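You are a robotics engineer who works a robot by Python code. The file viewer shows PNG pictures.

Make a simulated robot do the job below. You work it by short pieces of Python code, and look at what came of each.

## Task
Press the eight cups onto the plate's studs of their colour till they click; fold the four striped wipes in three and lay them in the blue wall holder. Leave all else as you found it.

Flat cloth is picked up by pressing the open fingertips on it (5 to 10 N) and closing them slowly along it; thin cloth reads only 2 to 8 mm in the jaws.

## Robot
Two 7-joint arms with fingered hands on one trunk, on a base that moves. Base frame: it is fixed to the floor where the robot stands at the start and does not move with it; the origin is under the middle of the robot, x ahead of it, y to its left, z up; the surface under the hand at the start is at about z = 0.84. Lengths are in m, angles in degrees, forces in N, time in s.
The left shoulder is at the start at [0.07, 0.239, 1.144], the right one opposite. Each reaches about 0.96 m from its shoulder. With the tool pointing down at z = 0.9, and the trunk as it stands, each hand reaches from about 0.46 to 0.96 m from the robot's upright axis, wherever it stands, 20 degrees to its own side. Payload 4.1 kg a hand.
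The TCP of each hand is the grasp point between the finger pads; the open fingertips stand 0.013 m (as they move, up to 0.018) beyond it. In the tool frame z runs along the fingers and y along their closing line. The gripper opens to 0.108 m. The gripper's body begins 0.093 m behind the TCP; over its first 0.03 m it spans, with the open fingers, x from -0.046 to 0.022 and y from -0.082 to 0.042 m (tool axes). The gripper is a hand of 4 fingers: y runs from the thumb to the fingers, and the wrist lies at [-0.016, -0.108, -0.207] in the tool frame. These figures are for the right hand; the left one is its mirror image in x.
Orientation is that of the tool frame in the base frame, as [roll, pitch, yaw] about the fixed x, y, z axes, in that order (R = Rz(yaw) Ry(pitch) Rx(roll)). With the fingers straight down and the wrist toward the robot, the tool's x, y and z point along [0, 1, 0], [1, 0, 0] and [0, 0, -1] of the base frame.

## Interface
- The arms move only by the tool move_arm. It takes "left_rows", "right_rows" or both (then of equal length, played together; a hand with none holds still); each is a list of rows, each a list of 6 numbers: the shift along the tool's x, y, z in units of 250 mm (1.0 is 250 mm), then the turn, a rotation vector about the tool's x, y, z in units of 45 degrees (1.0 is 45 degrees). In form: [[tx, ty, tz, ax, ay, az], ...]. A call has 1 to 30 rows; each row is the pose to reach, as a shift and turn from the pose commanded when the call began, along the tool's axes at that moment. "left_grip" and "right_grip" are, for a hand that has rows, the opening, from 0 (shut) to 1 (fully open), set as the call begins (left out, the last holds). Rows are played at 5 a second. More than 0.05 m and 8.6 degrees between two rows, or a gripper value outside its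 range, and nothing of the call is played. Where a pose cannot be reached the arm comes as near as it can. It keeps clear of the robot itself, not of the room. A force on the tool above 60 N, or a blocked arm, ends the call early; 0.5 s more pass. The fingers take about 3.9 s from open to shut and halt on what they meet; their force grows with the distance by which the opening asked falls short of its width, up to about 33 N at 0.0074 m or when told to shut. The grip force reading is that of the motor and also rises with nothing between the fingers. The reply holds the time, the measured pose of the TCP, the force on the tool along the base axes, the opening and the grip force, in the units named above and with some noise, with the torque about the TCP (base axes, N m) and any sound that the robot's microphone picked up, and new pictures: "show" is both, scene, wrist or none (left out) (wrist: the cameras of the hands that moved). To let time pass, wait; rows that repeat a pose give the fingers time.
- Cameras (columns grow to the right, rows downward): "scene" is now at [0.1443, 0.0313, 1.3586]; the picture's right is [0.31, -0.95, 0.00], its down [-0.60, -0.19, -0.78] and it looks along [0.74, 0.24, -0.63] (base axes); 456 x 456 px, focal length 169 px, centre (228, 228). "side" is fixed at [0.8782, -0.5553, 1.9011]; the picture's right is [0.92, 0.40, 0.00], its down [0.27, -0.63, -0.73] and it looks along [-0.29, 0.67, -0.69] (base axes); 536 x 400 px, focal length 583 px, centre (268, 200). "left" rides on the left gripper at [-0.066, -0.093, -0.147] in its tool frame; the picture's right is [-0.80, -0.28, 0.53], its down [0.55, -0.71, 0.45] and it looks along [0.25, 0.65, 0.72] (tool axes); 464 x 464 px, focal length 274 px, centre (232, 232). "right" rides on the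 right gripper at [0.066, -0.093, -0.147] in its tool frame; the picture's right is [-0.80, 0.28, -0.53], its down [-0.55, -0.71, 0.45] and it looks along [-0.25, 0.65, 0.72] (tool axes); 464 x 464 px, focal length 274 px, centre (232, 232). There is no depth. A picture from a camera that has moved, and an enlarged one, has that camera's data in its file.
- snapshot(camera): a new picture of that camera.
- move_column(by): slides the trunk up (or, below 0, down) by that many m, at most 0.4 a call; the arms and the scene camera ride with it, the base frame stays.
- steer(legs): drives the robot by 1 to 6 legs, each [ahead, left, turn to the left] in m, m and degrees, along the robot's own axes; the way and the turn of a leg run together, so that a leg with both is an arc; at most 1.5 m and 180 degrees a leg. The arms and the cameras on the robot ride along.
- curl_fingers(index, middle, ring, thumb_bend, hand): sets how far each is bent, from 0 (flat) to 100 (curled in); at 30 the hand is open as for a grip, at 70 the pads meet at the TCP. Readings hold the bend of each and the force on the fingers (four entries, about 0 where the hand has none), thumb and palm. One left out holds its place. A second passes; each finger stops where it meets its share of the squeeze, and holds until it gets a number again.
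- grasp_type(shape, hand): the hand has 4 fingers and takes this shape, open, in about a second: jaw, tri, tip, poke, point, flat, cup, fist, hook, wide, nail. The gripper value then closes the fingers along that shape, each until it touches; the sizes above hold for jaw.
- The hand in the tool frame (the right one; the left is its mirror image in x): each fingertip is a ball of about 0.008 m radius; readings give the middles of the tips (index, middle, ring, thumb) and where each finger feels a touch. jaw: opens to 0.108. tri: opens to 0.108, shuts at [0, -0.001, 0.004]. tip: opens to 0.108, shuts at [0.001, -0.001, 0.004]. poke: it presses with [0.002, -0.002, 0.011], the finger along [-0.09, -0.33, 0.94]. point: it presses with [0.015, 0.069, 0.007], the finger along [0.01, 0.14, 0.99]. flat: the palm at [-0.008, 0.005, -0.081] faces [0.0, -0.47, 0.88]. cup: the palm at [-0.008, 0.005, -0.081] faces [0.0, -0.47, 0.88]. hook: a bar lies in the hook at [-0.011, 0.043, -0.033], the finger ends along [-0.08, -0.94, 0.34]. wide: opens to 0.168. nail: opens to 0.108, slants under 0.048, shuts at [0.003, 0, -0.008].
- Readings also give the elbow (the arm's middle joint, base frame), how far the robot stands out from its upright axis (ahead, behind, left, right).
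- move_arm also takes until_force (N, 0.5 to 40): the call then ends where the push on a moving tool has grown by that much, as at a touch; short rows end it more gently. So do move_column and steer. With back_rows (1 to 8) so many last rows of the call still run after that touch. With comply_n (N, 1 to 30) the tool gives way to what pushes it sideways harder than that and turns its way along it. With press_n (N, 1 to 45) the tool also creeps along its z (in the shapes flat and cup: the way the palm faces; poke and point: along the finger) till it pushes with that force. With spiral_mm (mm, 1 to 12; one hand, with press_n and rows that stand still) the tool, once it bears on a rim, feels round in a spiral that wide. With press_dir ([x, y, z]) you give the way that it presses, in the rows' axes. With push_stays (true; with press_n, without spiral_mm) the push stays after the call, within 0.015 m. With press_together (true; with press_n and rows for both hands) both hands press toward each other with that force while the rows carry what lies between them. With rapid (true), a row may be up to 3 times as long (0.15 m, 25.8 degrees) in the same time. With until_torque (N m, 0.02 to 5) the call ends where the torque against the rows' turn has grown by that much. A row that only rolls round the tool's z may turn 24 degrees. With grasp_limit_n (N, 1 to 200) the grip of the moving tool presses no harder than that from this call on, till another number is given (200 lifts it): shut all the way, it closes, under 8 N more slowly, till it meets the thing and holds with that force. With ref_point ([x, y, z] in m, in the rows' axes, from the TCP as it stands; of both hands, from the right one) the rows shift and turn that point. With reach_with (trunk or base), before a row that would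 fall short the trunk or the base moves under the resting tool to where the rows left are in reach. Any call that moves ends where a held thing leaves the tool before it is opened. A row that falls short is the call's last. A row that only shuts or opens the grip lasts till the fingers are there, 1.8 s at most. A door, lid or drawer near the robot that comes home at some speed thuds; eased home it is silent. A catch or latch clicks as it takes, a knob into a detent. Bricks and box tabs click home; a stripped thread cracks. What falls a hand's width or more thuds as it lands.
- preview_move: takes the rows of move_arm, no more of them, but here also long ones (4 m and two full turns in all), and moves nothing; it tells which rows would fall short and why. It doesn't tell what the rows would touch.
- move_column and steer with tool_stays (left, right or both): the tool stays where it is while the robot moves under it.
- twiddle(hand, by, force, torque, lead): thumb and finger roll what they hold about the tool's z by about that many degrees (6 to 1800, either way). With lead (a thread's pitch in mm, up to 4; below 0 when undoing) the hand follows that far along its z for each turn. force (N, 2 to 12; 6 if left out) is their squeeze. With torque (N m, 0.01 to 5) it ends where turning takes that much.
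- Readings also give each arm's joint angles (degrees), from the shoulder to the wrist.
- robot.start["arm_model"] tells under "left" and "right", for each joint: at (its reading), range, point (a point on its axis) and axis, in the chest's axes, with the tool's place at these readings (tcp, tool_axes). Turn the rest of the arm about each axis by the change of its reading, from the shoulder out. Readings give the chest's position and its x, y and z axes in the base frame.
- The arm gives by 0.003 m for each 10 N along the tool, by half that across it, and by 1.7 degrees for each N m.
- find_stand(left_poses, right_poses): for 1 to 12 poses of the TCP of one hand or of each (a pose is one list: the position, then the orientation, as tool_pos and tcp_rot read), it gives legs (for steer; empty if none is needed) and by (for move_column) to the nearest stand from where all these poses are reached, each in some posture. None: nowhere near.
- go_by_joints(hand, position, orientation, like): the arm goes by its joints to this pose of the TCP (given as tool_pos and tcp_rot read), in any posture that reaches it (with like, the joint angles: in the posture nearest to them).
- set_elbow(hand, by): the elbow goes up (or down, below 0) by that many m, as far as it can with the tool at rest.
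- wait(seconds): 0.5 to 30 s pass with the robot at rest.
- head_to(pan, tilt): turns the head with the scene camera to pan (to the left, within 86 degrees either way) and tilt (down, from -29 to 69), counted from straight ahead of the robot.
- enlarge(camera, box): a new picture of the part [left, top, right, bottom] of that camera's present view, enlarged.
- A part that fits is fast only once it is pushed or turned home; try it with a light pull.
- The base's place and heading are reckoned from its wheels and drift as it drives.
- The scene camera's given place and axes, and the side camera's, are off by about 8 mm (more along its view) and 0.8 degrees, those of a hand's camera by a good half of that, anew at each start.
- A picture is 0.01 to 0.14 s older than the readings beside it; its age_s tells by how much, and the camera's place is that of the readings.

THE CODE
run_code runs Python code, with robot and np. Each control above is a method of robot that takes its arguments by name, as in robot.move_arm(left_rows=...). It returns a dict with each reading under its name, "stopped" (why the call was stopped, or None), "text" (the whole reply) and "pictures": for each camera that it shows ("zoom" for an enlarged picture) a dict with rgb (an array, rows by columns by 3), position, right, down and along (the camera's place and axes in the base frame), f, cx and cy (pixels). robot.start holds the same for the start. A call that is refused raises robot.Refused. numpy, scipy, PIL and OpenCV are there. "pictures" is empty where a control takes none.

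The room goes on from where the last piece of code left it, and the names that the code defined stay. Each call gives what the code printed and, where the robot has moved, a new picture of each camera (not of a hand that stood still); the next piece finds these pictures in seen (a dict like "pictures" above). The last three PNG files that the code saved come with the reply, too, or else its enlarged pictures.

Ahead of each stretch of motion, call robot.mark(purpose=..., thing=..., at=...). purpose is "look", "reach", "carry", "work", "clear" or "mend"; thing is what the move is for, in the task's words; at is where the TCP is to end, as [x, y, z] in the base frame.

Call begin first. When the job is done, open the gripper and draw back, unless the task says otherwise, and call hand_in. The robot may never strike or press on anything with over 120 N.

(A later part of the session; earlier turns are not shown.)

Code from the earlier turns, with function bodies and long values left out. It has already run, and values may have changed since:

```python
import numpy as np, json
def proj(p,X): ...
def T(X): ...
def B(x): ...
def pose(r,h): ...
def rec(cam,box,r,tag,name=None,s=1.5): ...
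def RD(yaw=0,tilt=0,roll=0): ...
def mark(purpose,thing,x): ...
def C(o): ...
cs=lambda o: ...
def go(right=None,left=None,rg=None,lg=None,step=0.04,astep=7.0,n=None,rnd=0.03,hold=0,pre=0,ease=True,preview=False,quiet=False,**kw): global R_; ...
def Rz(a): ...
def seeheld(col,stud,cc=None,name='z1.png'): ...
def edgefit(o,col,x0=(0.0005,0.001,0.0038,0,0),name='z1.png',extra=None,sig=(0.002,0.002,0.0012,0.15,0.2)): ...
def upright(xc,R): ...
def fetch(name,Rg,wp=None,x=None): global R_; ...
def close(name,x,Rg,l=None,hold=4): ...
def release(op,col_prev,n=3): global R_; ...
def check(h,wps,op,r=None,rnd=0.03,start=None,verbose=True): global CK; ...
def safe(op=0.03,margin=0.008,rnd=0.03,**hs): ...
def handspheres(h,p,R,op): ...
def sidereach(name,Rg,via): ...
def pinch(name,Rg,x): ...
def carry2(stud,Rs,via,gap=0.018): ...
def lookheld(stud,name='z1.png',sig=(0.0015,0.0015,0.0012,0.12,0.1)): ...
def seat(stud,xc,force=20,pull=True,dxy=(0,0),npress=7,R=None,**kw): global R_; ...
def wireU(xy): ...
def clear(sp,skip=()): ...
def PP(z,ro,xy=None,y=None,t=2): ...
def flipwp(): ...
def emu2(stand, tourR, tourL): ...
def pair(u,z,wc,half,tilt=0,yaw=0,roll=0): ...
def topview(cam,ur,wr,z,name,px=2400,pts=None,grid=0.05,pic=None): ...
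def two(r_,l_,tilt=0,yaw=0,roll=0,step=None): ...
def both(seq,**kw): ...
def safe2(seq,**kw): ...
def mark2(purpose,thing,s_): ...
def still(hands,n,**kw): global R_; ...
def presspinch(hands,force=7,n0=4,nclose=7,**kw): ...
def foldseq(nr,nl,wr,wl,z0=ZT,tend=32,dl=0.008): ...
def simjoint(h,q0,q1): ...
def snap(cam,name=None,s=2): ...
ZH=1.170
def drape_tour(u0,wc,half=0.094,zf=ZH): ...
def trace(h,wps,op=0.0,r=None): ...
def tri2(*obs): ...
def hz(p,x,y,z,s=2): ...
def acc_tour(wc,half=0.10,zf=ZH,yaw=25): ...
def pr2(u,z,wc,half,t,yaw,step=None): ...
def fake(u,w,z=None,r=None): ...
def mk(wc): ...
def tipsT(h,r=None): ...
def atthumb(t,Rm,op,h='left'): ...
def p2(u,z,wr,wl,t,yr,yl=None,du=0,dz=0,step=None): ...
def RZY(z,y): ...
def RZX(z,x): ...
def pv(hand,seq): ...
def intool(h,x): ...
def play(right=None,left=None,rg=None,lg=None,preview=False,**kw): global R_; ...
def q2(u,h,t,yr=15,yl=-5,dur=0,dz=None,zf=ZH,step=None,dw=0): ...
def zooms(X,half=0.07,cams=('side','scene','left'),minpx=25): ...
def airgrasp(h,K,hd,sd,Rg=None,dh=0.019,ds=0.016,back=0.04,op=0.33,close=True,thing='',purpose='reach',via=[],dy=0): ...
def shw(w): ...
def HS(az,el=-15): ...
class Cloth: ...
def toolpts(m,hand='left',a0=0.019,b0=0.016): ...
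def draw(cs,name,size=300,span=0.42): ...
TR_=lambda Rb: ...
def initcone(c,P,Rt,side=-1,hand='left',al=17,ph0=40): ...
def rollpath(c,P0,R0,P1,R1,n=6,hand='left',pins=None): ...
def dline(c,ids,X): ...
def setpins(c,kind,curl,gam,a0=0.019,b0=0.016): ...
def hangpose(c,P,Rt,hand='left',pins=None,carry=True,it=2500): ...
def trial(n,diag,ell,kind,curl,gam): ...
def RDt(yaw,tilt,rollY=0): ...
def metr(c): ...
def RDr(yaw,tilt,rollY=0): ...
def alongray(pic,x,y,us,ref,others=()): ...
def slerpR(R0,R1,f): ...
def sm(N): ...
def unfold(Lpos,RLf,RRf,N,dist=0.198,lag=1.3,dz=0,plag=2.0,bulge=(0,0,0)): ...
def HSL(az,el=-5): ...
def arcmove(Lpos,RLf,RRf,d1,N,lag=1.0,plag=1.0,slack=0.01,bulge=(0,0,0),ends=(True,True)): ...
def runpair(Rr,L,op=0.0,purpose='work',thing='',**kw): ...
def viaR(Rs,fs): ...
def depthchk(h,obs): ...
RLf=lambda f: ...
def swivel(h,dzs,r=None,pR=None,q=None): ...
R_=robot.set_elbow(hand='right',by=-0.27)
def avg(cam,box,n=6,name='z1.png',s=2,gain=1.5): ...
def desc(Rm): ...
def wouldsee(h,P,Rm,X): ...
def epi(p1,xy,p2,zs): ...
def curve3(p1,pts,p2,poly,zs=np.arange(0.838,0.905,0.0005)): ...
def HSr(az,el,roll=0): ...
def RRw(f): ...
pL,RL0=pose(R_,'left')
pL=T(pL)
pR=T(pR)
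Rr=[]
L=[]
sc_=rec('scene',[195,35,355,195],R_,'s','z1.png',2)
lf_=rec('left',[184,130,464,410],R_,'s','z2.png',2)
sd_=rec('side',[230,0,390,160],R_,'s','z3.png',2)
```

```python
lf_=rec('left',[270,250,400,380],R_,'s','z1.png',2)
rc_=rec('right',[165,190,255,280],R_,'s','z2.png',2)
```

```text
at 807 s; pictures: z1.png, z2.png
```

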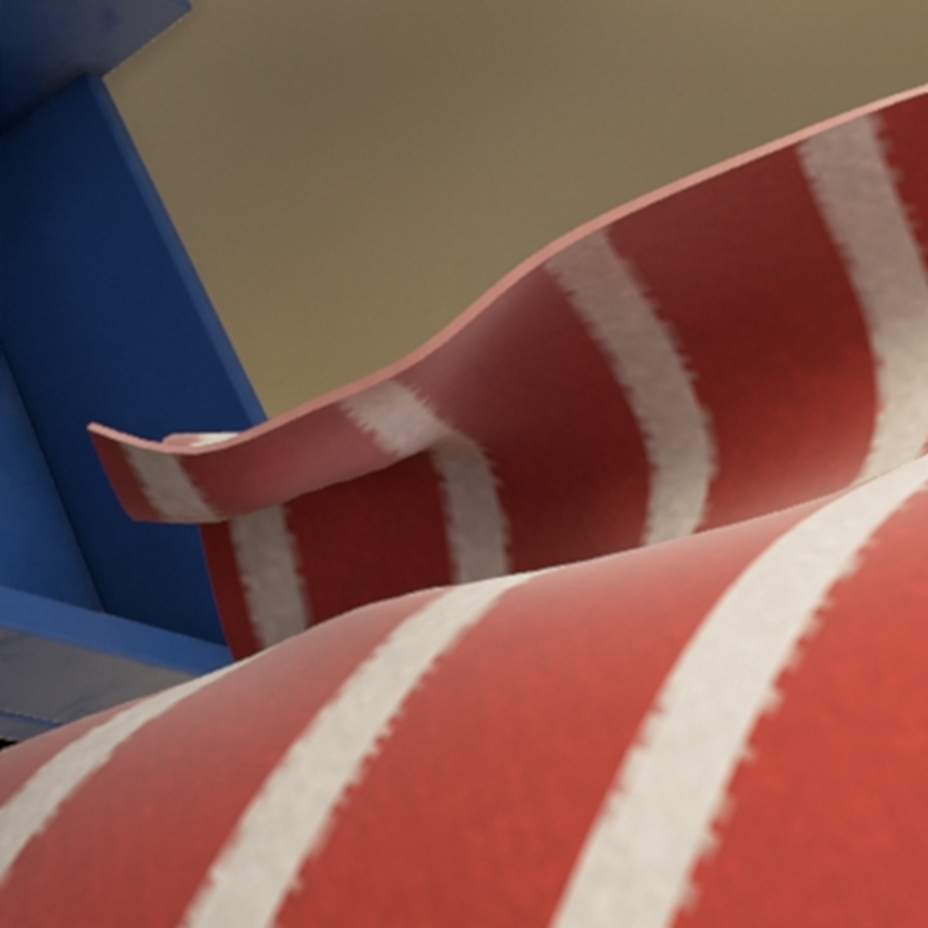

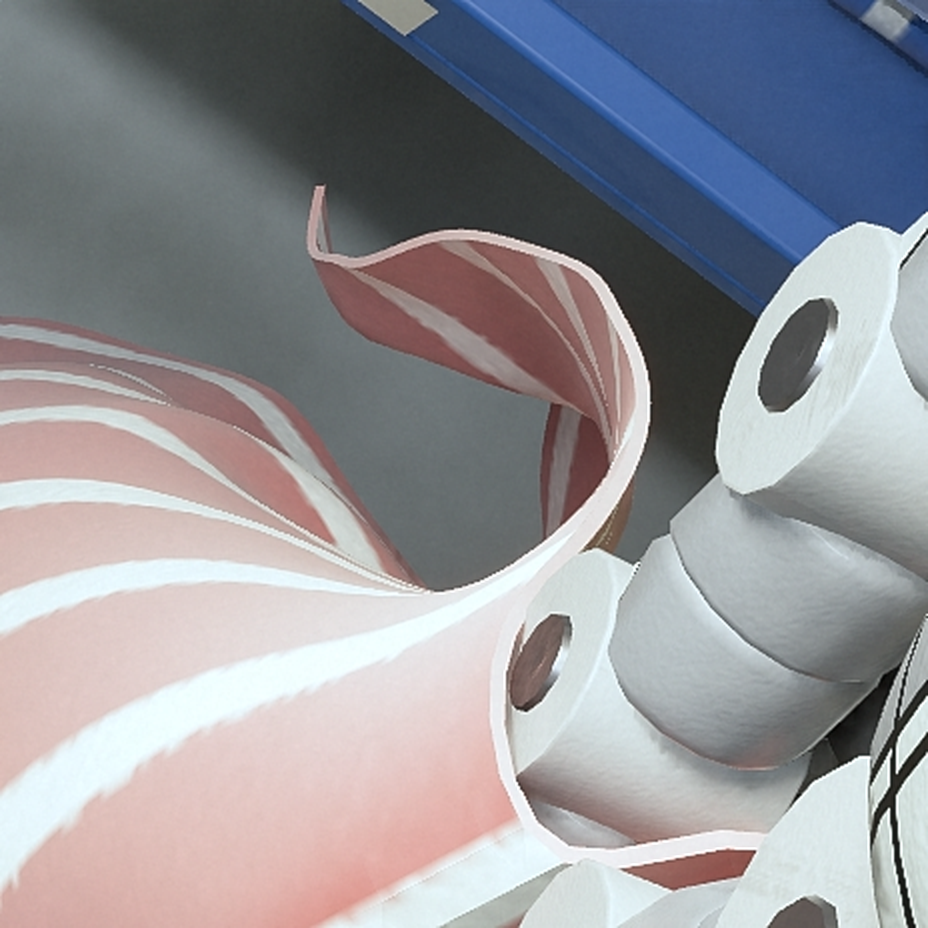

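```python
print('A',tri2((lf_,90,425,2),(rc_,320,186,2)))
print('st1',tri2((lf_,150,446,2),(rc_,313,225,2)))
print('st2',tri2((lf_,365,385,2),(rc_,343,264,2)))
print('st3',tri2((lf_,570,238,2),(rc_,452,236,2)))
print('st4',tri2((lf_,835,122,2),(rc_,548,254,2)))
print('bulge',tri2((lf_,165,440,2),(sd_,706,353,2)), 'foldtip',tri2((lf_,232,660,2),(sd_,596,445,2)))
zz=np.arange(1.28,1.42,0.0005)
print('st2 line'); curve3(lf_,[(385,410),(410,435),(455,445),(470,500),(480,560)],rc_,[(343,264),(400,300),(460,345),(520,380),(560,400)],zs=zz)
for z in [1.33,1.335,1.34,1.345]: print(hz(lf_,133,519,z),(proj(C(rc_),B(hz(lf_,133,519,z)))*2).round())
print(tipsT('left'))
```

```text
A (array([0.714, 0.117, 1.341]), [0.0008, 0.0008])
st1 (array([0.709, 0.115, 1.347]), [0.0007, 0.0007])
st2 (array([0.701, 0.113, 1.375]), [0.0007, 0.0007])
st3 (array([0.705, 0.109, 1.403]), [0.0007, 0.0007])
st4 (array([0.702, 0.105, 1.433]), [0.0005, 0.0005])
bulge (array([0.723, 0.087, 1.336]), [0.0005, 0.0005]) foldtip (array([0.692, 0.062, 1.317]), [0.0108, 0.0108])
st2 line
   (385, 410) [0.701 0.107 1.373] 1.9
   (410, 435) [0.702 0.095 1.371] 0.5
   (455, 445) [0.703 0.083 1.371] 1.9
   (470, 500) [0.697 0.08  1.369] 57.3
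   (480, 560) [0.691 0.078 1.365] 114.1
[0.713 0.093 1.33 ] [444. 308.]
[0.708 0.103 1.335] [371. 291.]
[0.704 0.113 1.34 ] [298. 266.]
[0.699 0.123 1.345] [218. 247.]
[[0.7222 0.2005 1.3666]
 [0.7227 0.2035 1.3497]
 [0.722  0.2111 1.333 ]
 [0.6766 0.1996 1.3588]]
at 807 s; pictures: none, as the robot has not moved
```

```python
G=np.array([0.708,0.0995,1.3555]); Rg=HSL(-88,-10)
wL=[(B([0.707,0.145,1.362]),Rg),(B(G),Rg,0.016)]
if safe(op=0.036,left=wL,rnd=0.012):
    mark('reach','red wipe',G); go(left=wL,step=0.028,rnd=0.012,lg=0.31)
    lf_=rec('left',[190,210,350,370],R_,'s','z1.png',2)
    rc_=rec('right',[145,160,265,280],R_,'s','z2.png',2)
```

```text
left arm (0.2054, 'holder lip', [0.708, 0.1, 1.356]) hand (0.1212, 'holder lip', [0.708, 0.1, 1.356]) ikerr 0.0 q [ 64.  36. -53. 109.  26. -36. 132.]
t=809.4 stopped=None
 left: T=[0.7086 0.1011 1.3559] y=[0.999 0.036 0.003] z=[ 0.036 -0.984 -0.174] F=[ 1.8  3.5 -3. ] open=0.0336 gf=0.1 ff=[0.0, 0.0, 0.1, 0.1, 0.0, 0.0] q=[ 64.  36. -52. 109.  26. -37. 132.]
at 811 s; pictures: scene, left, side, z1.png, z2.png
```

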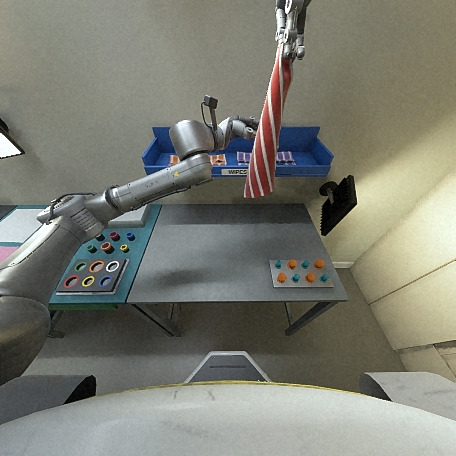

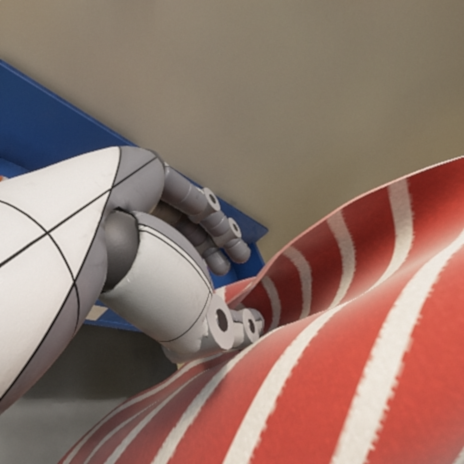

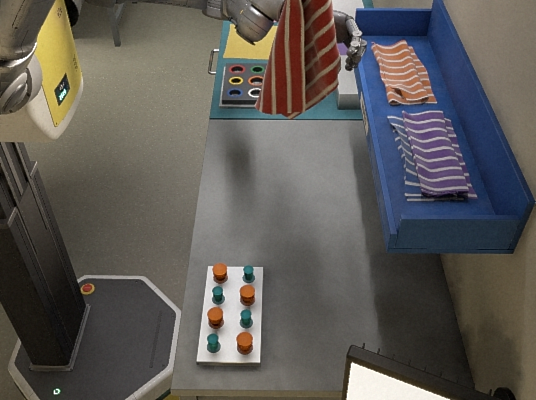

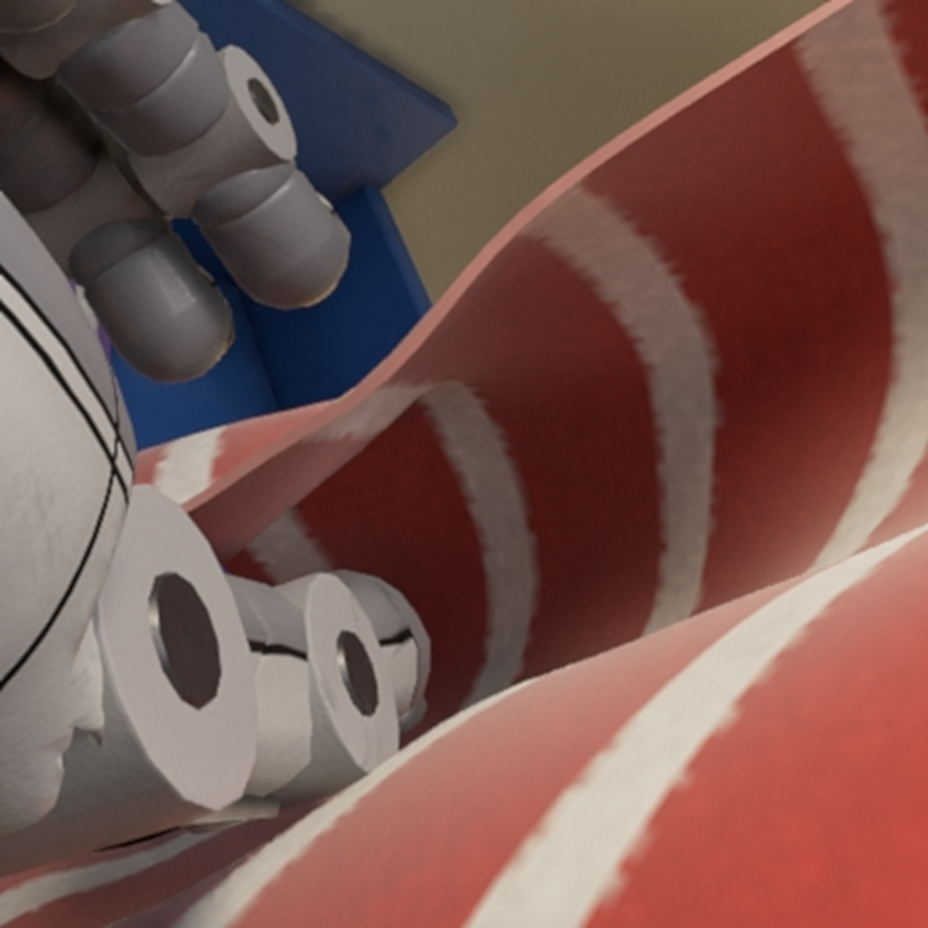

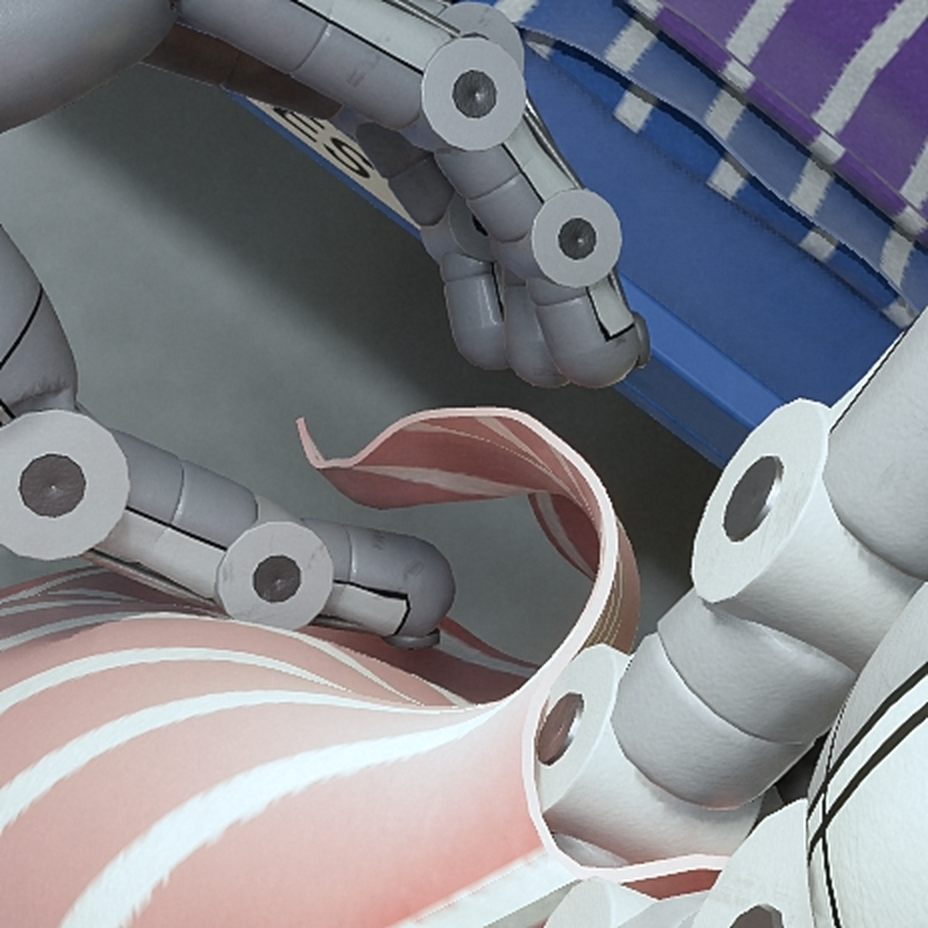

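```python
print(intool('left',tri2((lf_,335,425,2),(rc_,340,462,2))[0]))
mark('reach','red wipe',G); still(['left'],2,left_grip=0.0)
lf_=rec('left',[190,210,350,370],R_,'s','z1.png',2)
rc_=rec('right',[145,160,265,280],R_,'s','z2.png',2)
```

```text
[-0.0157 -0.0168 -0.0215]
t=813.9 stopped=None
 left: T=[0.7083 0.1007 1.3554] y=[0.999 0.035 0.003] z=[ 0.035 -0.984 -0.174] F=[ 1.9  3.4 -3.3] open=0.0 gf=14.8 ff=[0.0, 0.0, 0.1, 0.0, 0.1, 0.0] q=[ 64.  36. -52. 109.  26. -37. 132.]
  [left_mean force]: [0.39, 3.96, -3.25]
at 814 s; pictures: scene, left, side, z1.png, z2.png
```

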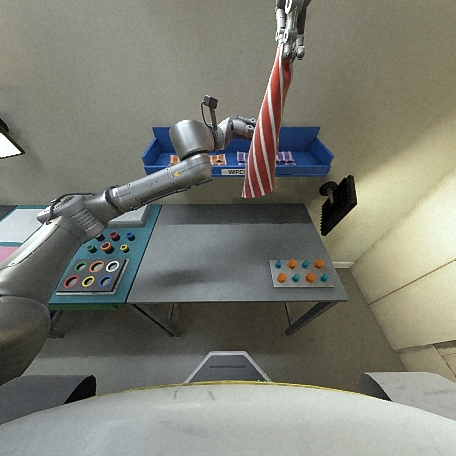

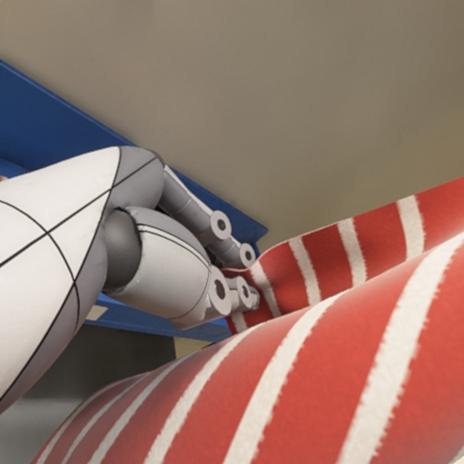

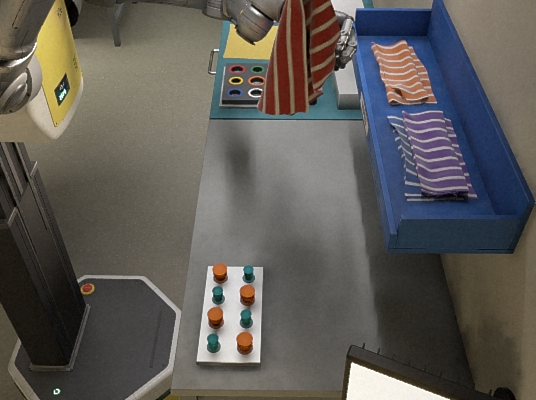

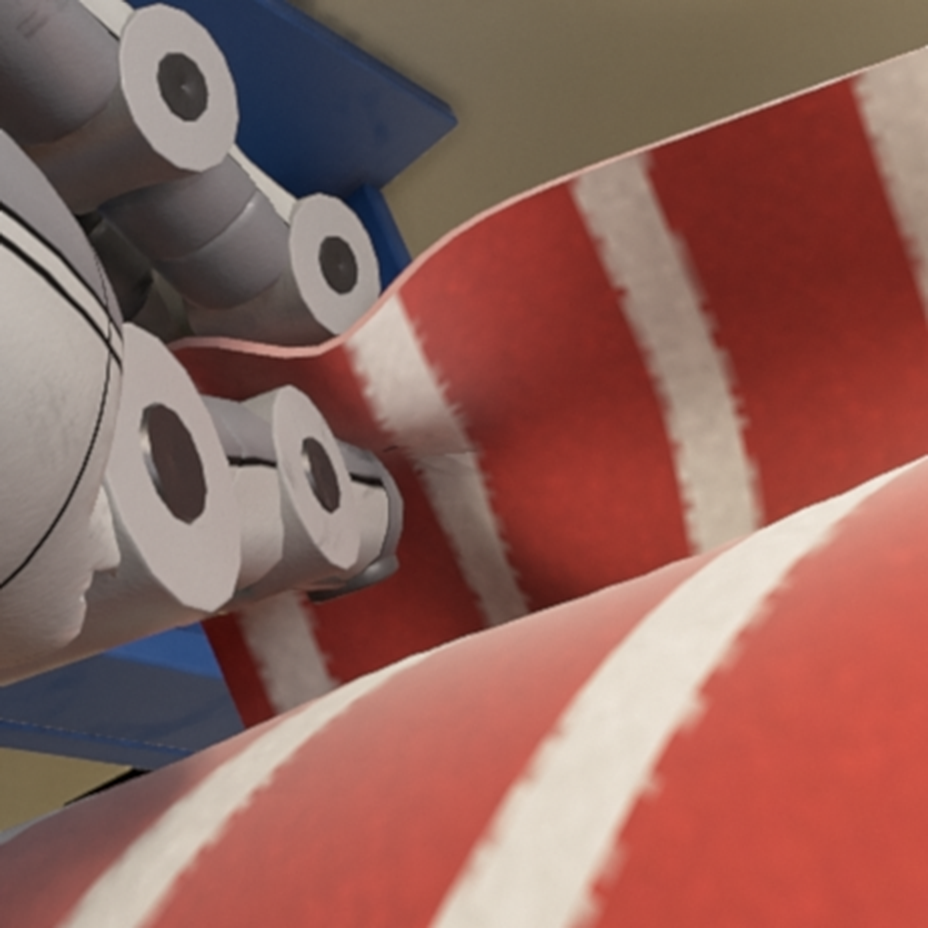

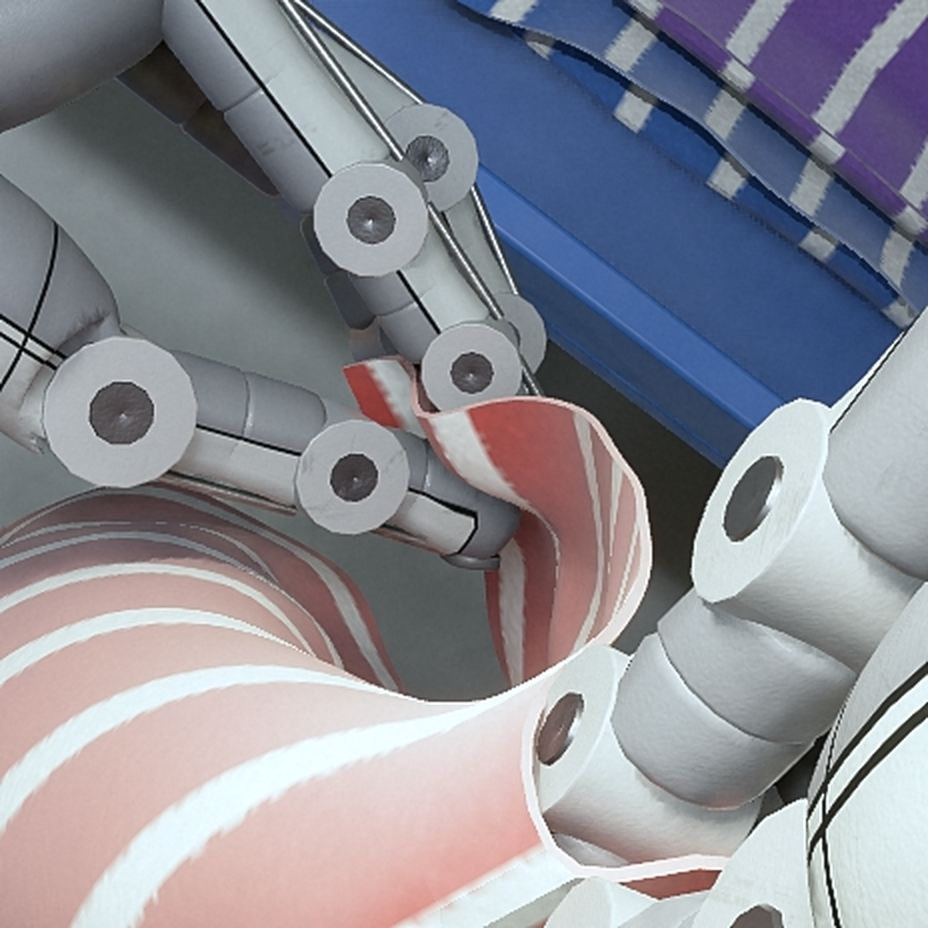

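```python
Rr,L=arcmove([0.68,0.447,1.525],RD(-5,22),RD(15,22),[0,-0.202,0.0],20,lag=0.9,plag=1.15,slack=0.008)
print(np.array([np.linalg.norm(a[0]-b[0]) for a,b in zip(Rr,L)]).round(3)); print(np.array([T(a[0]) for a in Rr])[::3].round(3))
runpair(Rr,L,thing='red wipe')
```

```text
[0.176 0.176 0.176 0.177 0.177 0.178 0.179 0.18  0.181 0.182 0.184 0.186 0.188 0.19  0.192 0.194 0.197 0.199 0.201 0.202]
[[0.644 0.087 1.521]
 [0.645 0.084 1.533]
 [0.648 0.097 1.539]
 [0.653 0.12  1.542]
 [0.66  0.151 1.54 ]
 [0.669 0.192 1.534]
 [0.679 0.238 1.526]]
right arm (0.3076, 'wall', [0.644, 0.083, 1.526]) hand (0.2695, 'wall', [0.644, 0.083, 1.526]) ikerr 0.0 q [ 156.   42. -128.  105.   88.  -33.   85.]
left arm (0.2244, 'holder lip', [0.707, 0.117, 1.363]) hand (0.1361, 'holder lip', [0.707, 0.117, 1.363]) ikerr 0.0 q [106.  78. -66. 115.  73. -74.  62.]
t=819.6 stopped=None
 right: T=[0.6798 0.2459 1.5251] y=[0.896 0.24  0.373] z=[ 0.359  0.1   -0.928] F=[ 0.2 -0.4 -0.4] open=0.0 gf=15.2 ff=[0.0, 0.1, 0.0, 0.0, 0.0, 0.1] q=[ 148.   47. -116.  106.   83.  -42.   84.]
 left: T=[0.68   0.4477 1.524 ] y=[ 0.925 -0.077  0.371] z=[ 0.369 -0.038 -0.928] F=[-0.5  1.4  0.5] open=0.0 gf=15.2 ff=[0.1, 0.0, 0.0, 0.1, 0.0, 0.0] q=[108.  79. -69. 115.  73. -73.  63.]
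at 820 s; pictures: scene, right, left, side
```

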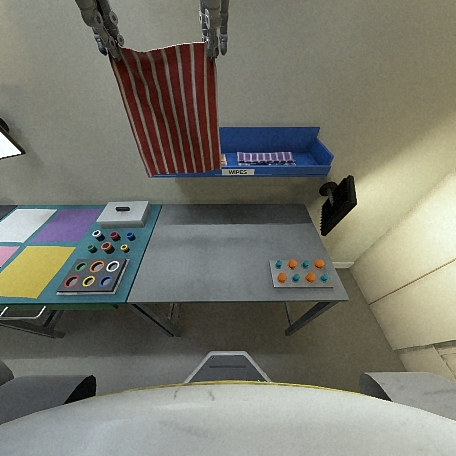

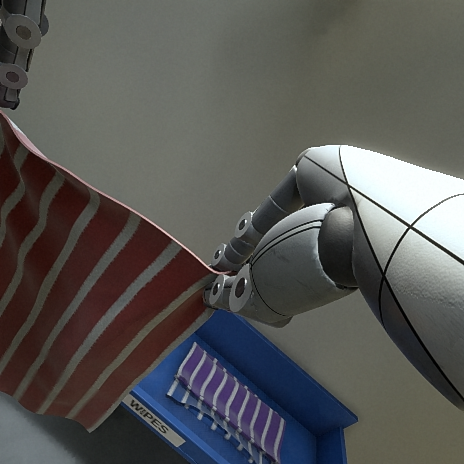

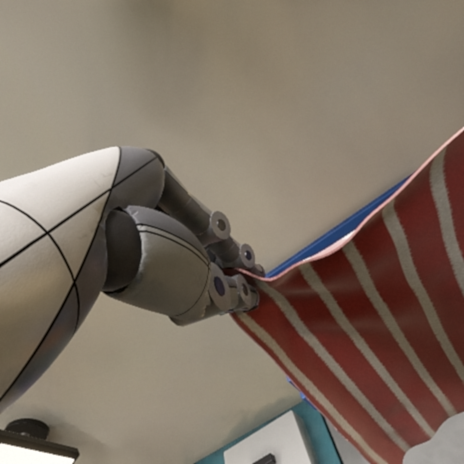

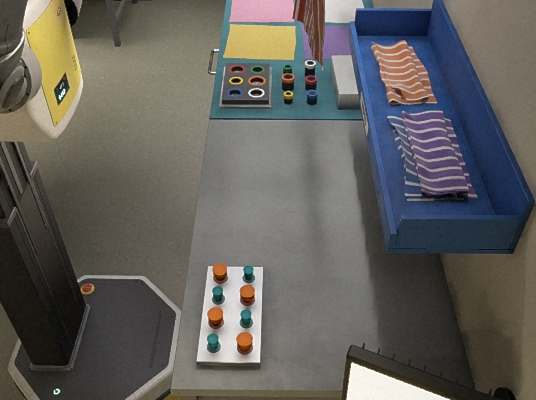

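```python
sc_=rec('scene',[110,30,270,190],R_,'s','z1.png',2)
lf_=rec('left',[184,184,464,464],R_,'s','z2.png',2)
rc_=rec('right',[0,184,280,464],R_,'s','z3.png',2)
```

```text
at 821 s; pictures: z1.png, z2.png, z3.png
```

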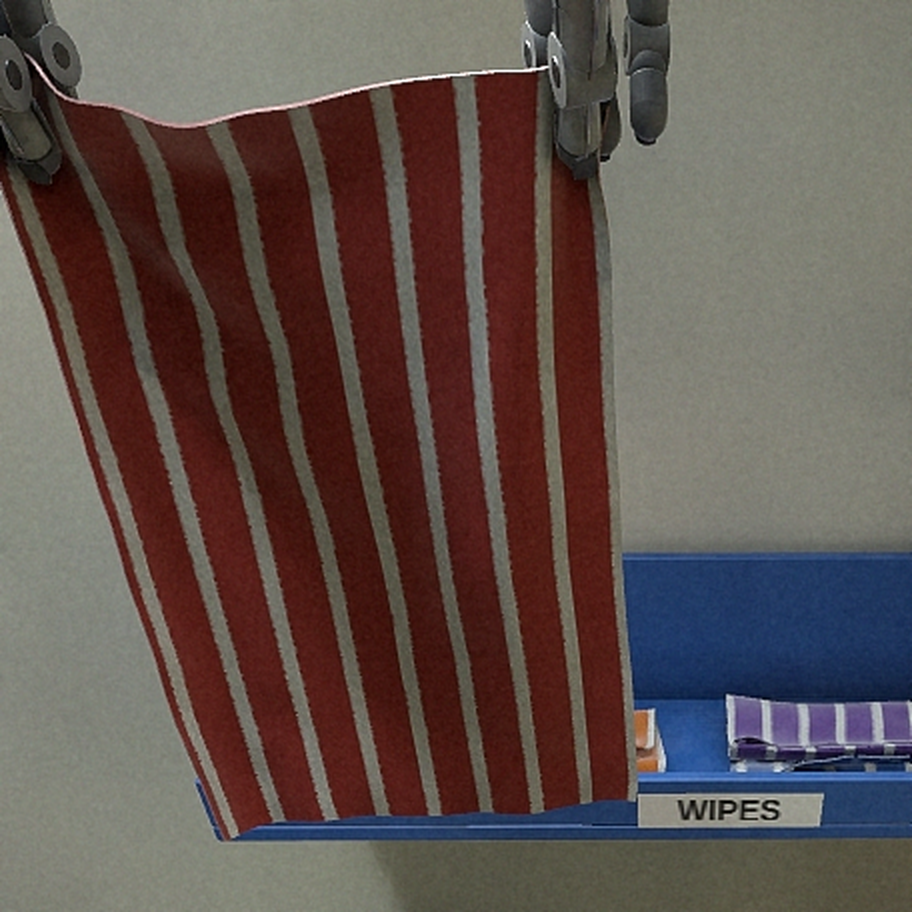

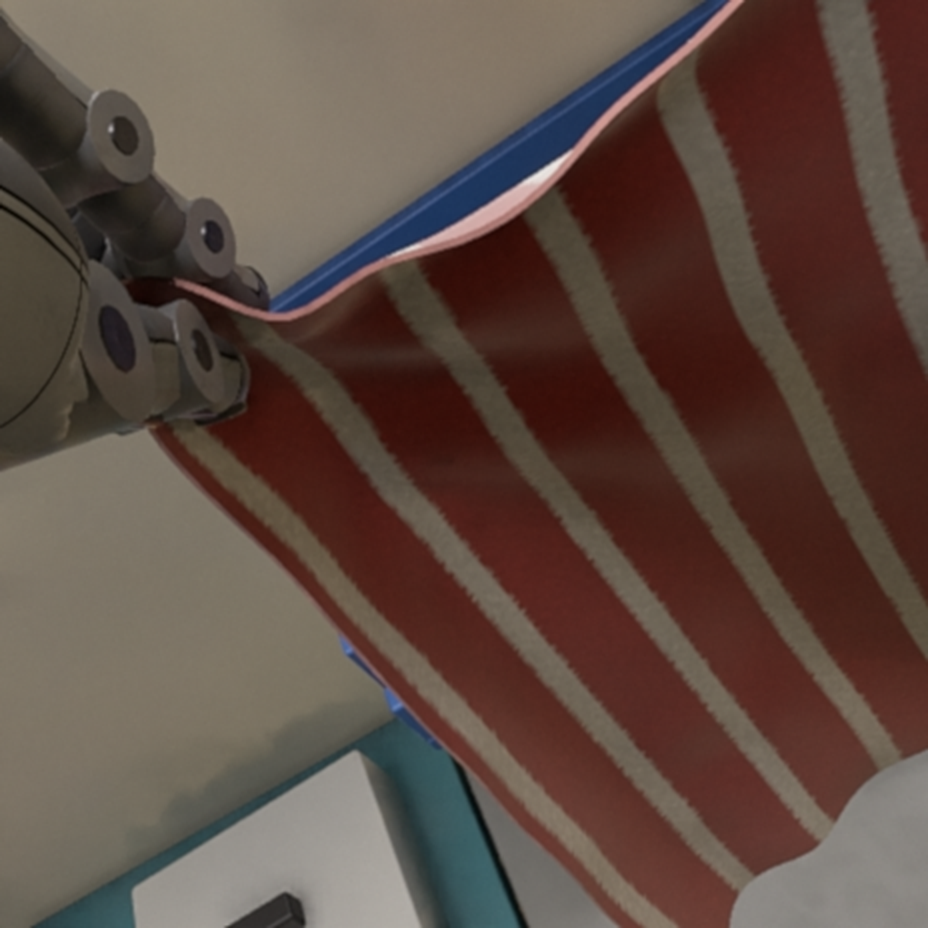

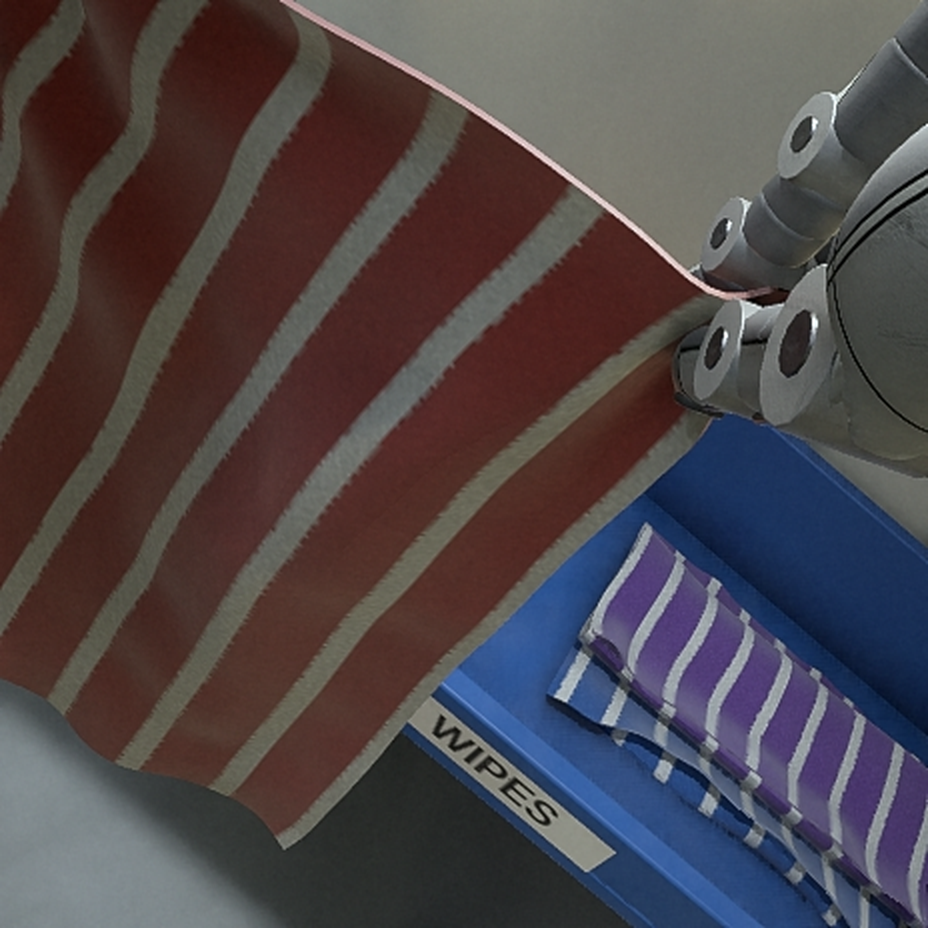

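```python
print('BR',tri2((sc_,637,800,2),(rc_,284,849,2)),'st8',tri2((sc_,585,802,2),(rc_,222,792,2)),'st7',tri2((sc_,536,812,2),(rc_,125,766,2)),'st6',tri2((sc_,486,811,2),(rc_,57,706,2)))
print('st2',tri2((sc_,280,821,2),(lf_,745,885,2)),'st3',tri2((sc_,328,820,2),(lf_,826,835,2)),'st4',tri2((sc_,383,815,2),(lf_,890,765,2)))
sd_=rec('side',[280,0,470,140],R_,'s','z1.png',2)
sd2=rec('side',[360,30,450,115],R_,'s','z2.png',2)
```

```text
BR (array([0.685, 0.231, 1.248]), [0.0005, 0.0005]) st8 (array([0.686, 0.26 , 1.246]), [0.0009, 0.0009]) st7 (array([0.676, 0.289, 1.246]), [0.0002, 0.0002]) st6 (array([0.676, 0.318, 1.246]), [0.0002, 0.0002])
st2 (array([0.664, 0.435, 1.247]), [0.0006, 0.0006]) st3 (array([0.665, 0.407, 1.247]), [0.0004, 0.0004]) st4 (array([0.674, 0.379, 1.245]), [0.0001, 0.0001])
at 821 s; pictures: z1.png, z2.png
```

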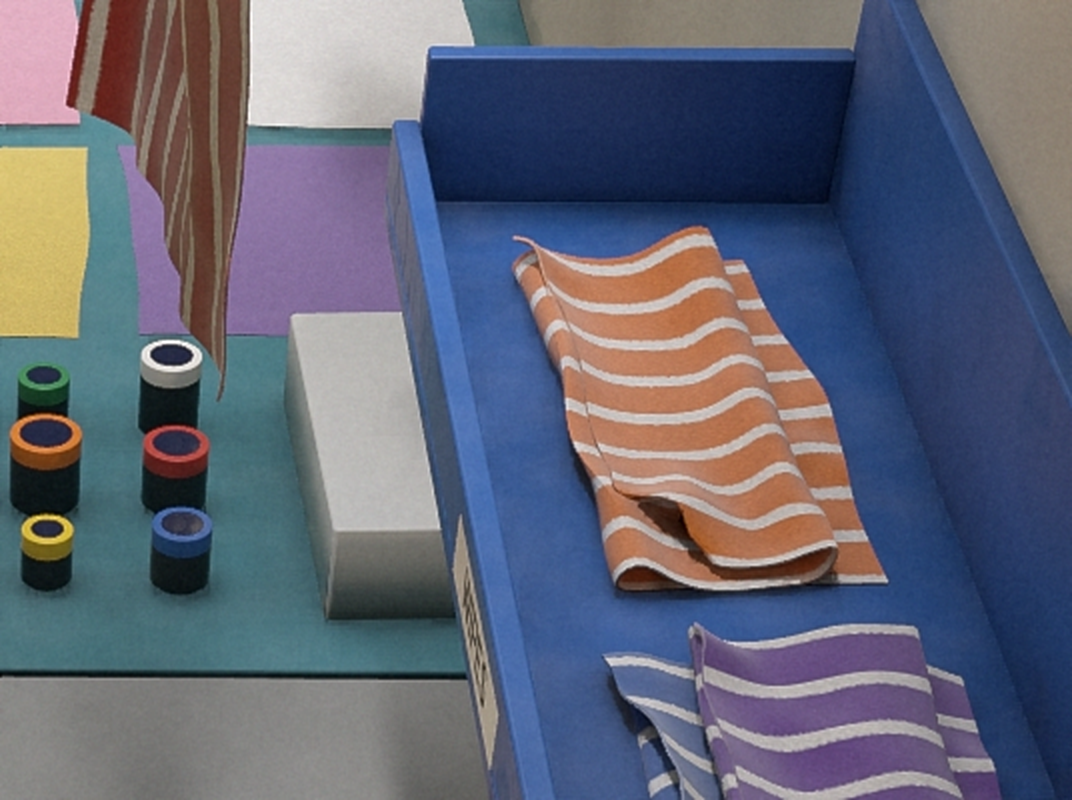

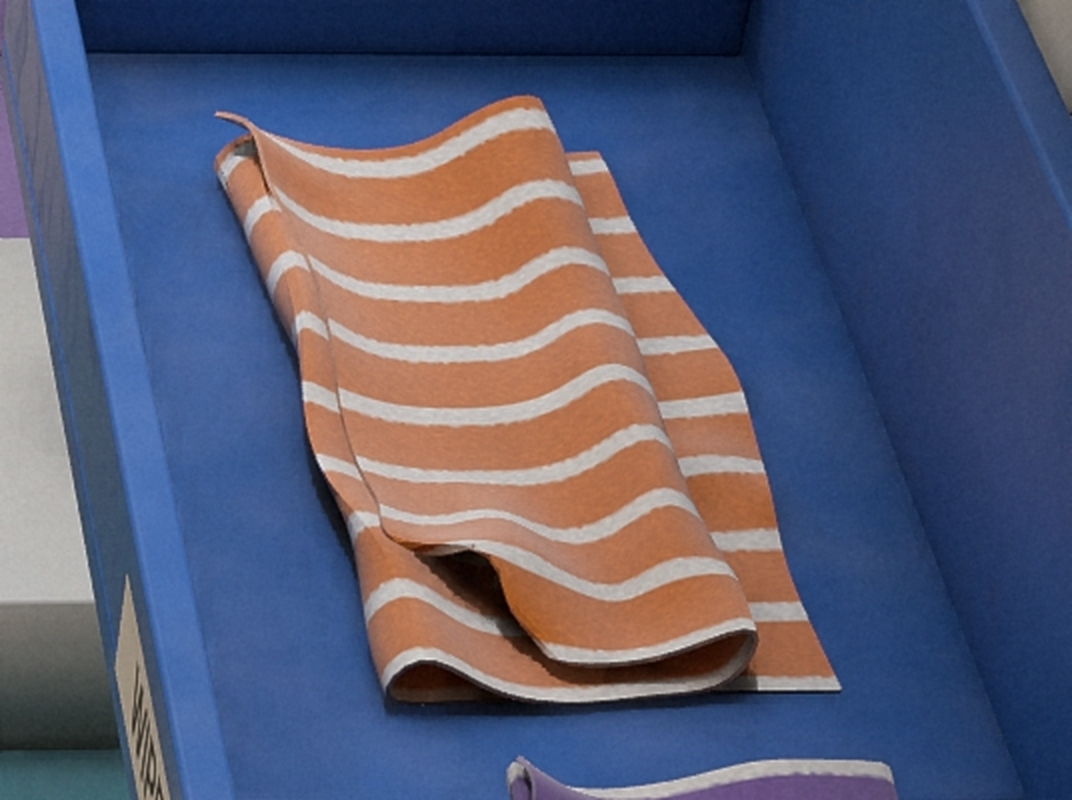

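```python
wr,wl,dzr=0.238,0.446,0.0
zf=1.185
s1=[q2(0.76,0.342,28,zf=zf),q2(0.885,0.335,35,zf=zf,dur=-0.006),q2(0.954,0.303,38,zf=zf,dur=-0.012)]
s1b=[q2(0.950,0.268,37,zf=zf,dur=-0.012,step=0.02),q2(0.893,0.244,28,zf=zf,dur=-0.006,step=0.025),q2(0.834,0.182,20,zf=zf,step=0.025)]
s2=[q2(0.866,0.167,22,zf=zf),q2(0.957,0.080,39,5,-3,zf=zf,step=0.025),q2(0.935,0.076,34,7,-3,zf=zf,step=0.02),q2(0.906,0.058,28,9,-3,zf=zf,step=0.02),q2(0.878,0.032,22,10,-3,zf=zf,dz=0,step=0.02)]
if safe2(s1+s1b+s2,op=0,margin=0.004,rnd=0.01):
    mark2('carry','red wipe',s1[-1]); both(s1,step=0.035,rnd=0.02)
```

```text
right arm (0.0728, 'holder lip', [0.95, 0.238, 1.272]) hand (0.017, 'holder back', [0.95, 0.238, 1.272]) ikerr 0.0 q [ 108.   30. -118.   78.   42.  -36.  105.]
left arm (0.0728, 'holder lip', [0.95, 0.446, 1.272]) hand (0.0179, 'holder back', [0.95, 0.446, 1.272]) ikerr 0.0 q [ 77.  57. -77.  89.  36. -48.  71.]
t=824.1 stopped=None
 right: T=[0.9427 0.2381 1.4891] y=[0.761 0.206 0.616] z=[ 0.595  0.157 -0.788] F=[ 0.5 -0.8 -0.5] open=0.0 gf=15.0 ff=[0.1, 0.1, 0.1, 0.0, 0.0, 0.0] q=[ 122.   30. -118.   60.   61.  -23.   84.]
 left: T=[0.9549 0.4457 1.489 ] y=[ 0.784 -0.076  0.616] z=[ 0.613 -0.053 -0.788] F=[-0.7  0.1  0.1] open=0.0 gf=14.7 ff=[0.1, 0.0, 0.0, 0.1, 0.1, 0.0] q=[ 98.  52. -74.  68.  51. -41.  53.]
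at 824 s; pictures: scene, right, left, side
```

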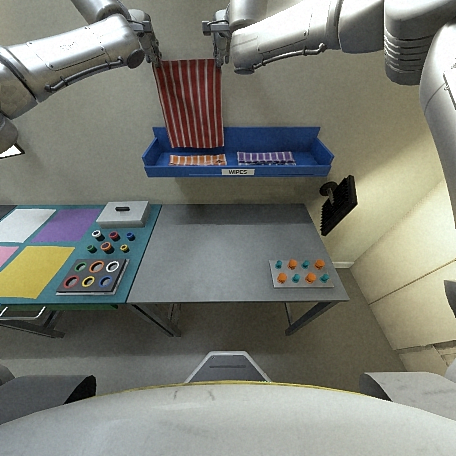

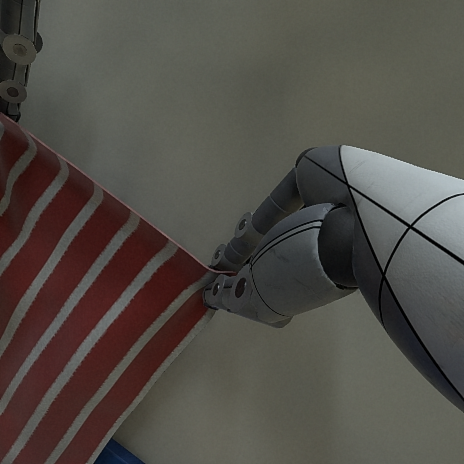

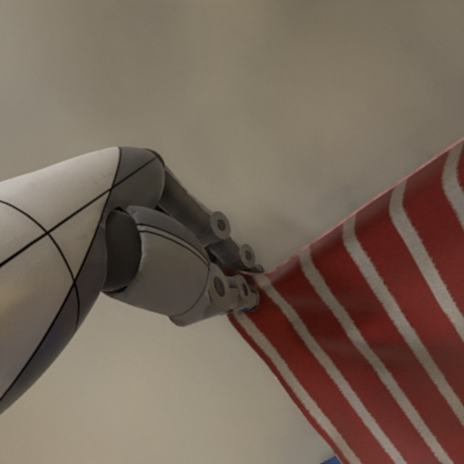

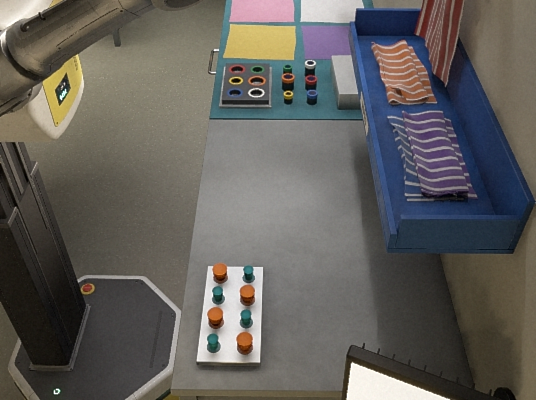

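```python
sd_=rec('side',[350,0,490,120],R_,'x','z1.png',2)
sc_=rec('scene',[135,100,245,190],R_,'x','z2.png',2)
```

```text
at 825 s; pictures: z1.png, z2.png
```

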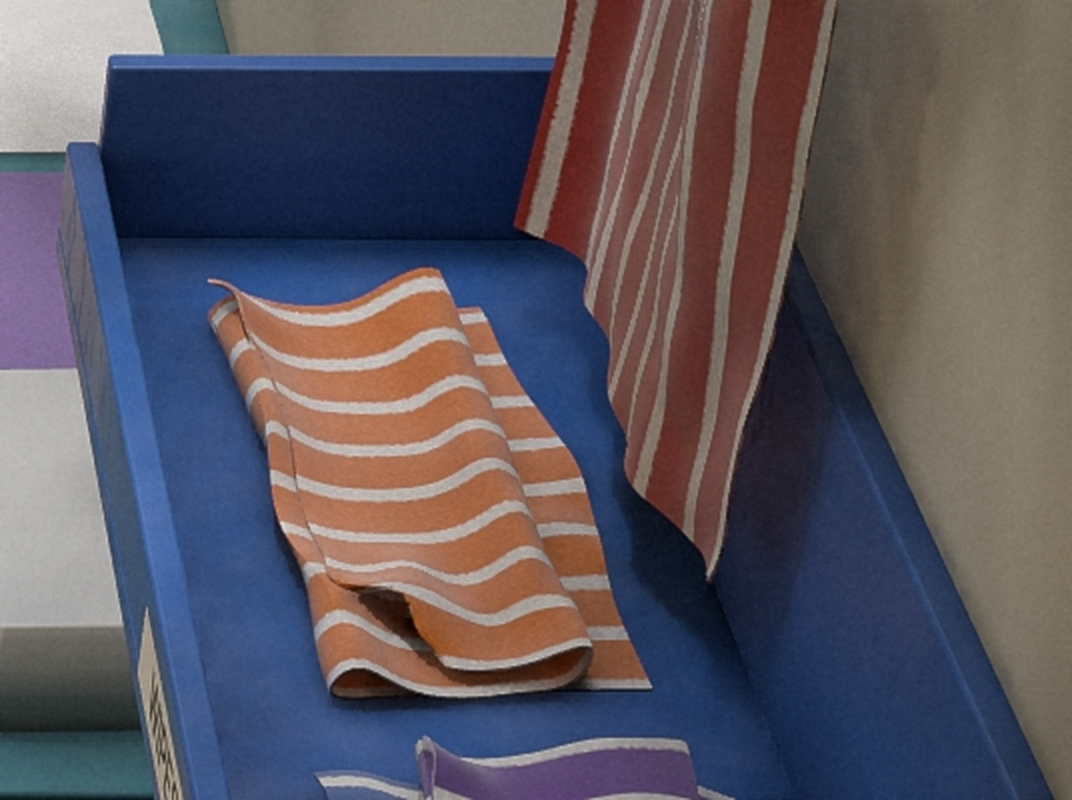

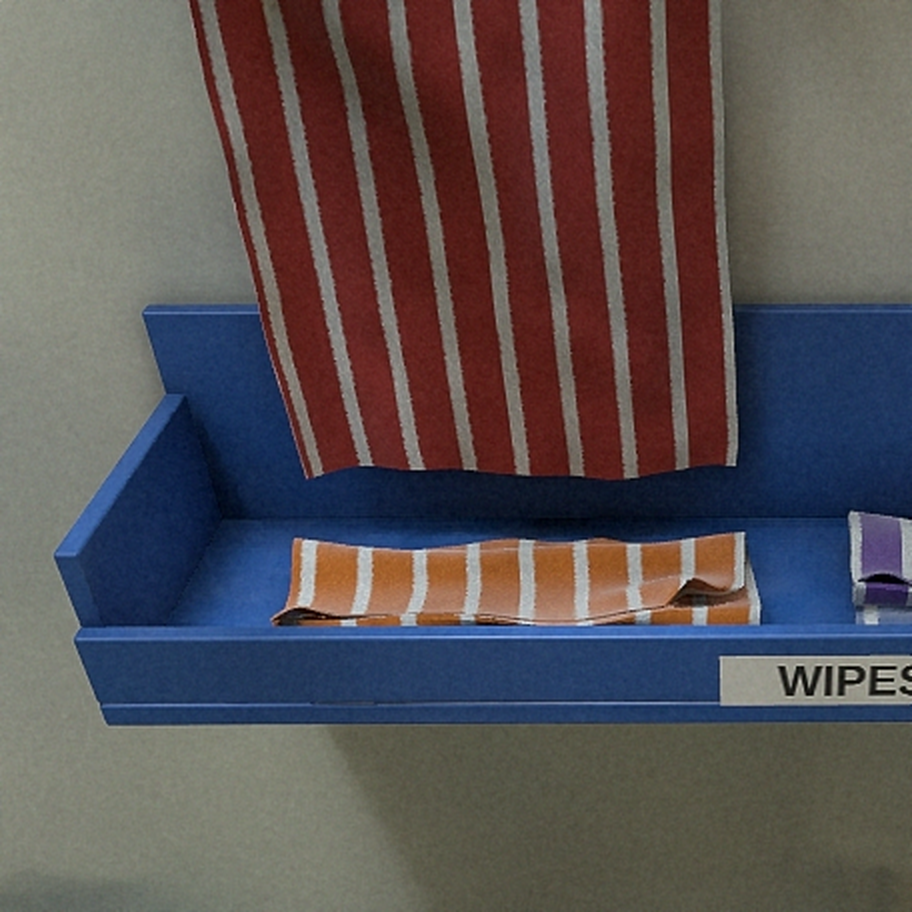

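```python
print('BR',tri2((sd_,710,581,2),(sc_,737,466,2)),'BL',tri2((sd_,515,227,2),(sc_,307,479,2)),'st7',tri2((sd_,638,491,2),(sc_,630,479,2)),'st2',tri2((sd_,586,265,2),(sc_,366,466,2)))
print('orange fold R',tri2((sd_,580,641,2),(sc_,744,533,2)),'L',tri2((sd_,430,268,2),(sc_,294,539,2)))
for x,y in[(651,688),(482,308),(582,475)]: print(hz(sd_,x,y,ZH+0.002))
print(hz(sd_,330,685,1.178),hz(sd_,208,317,1.18))
```

```text
BR (array([0.961, 0.226, 1.213]), [0.0015, 0.0015]) BL (array([0.937, 0.457, 1.216]), [0.0011, 0.0011]) st7 (array([0.95 , 0.285, 1.21 ]), [0.0013, 0.0013]) st2 (array([0.958, 0.43 , 1.214]), [0.0018, 0.0018])
orange fold R (array([0.923, 0.222, 1.193]), [0.0011, 0.0011]) L (array([0.91 , 0.463, 1.196]), [0.0013, 0.0013])
[0.951 0.228 1.172]
[0.936 0.48  1.172]
[0.953 0.361 1.172]
[0.844 0.219 1.178] [0.83  0.457 1.18 ]
at 825 s; pictures: none, as the robot has not moved
```

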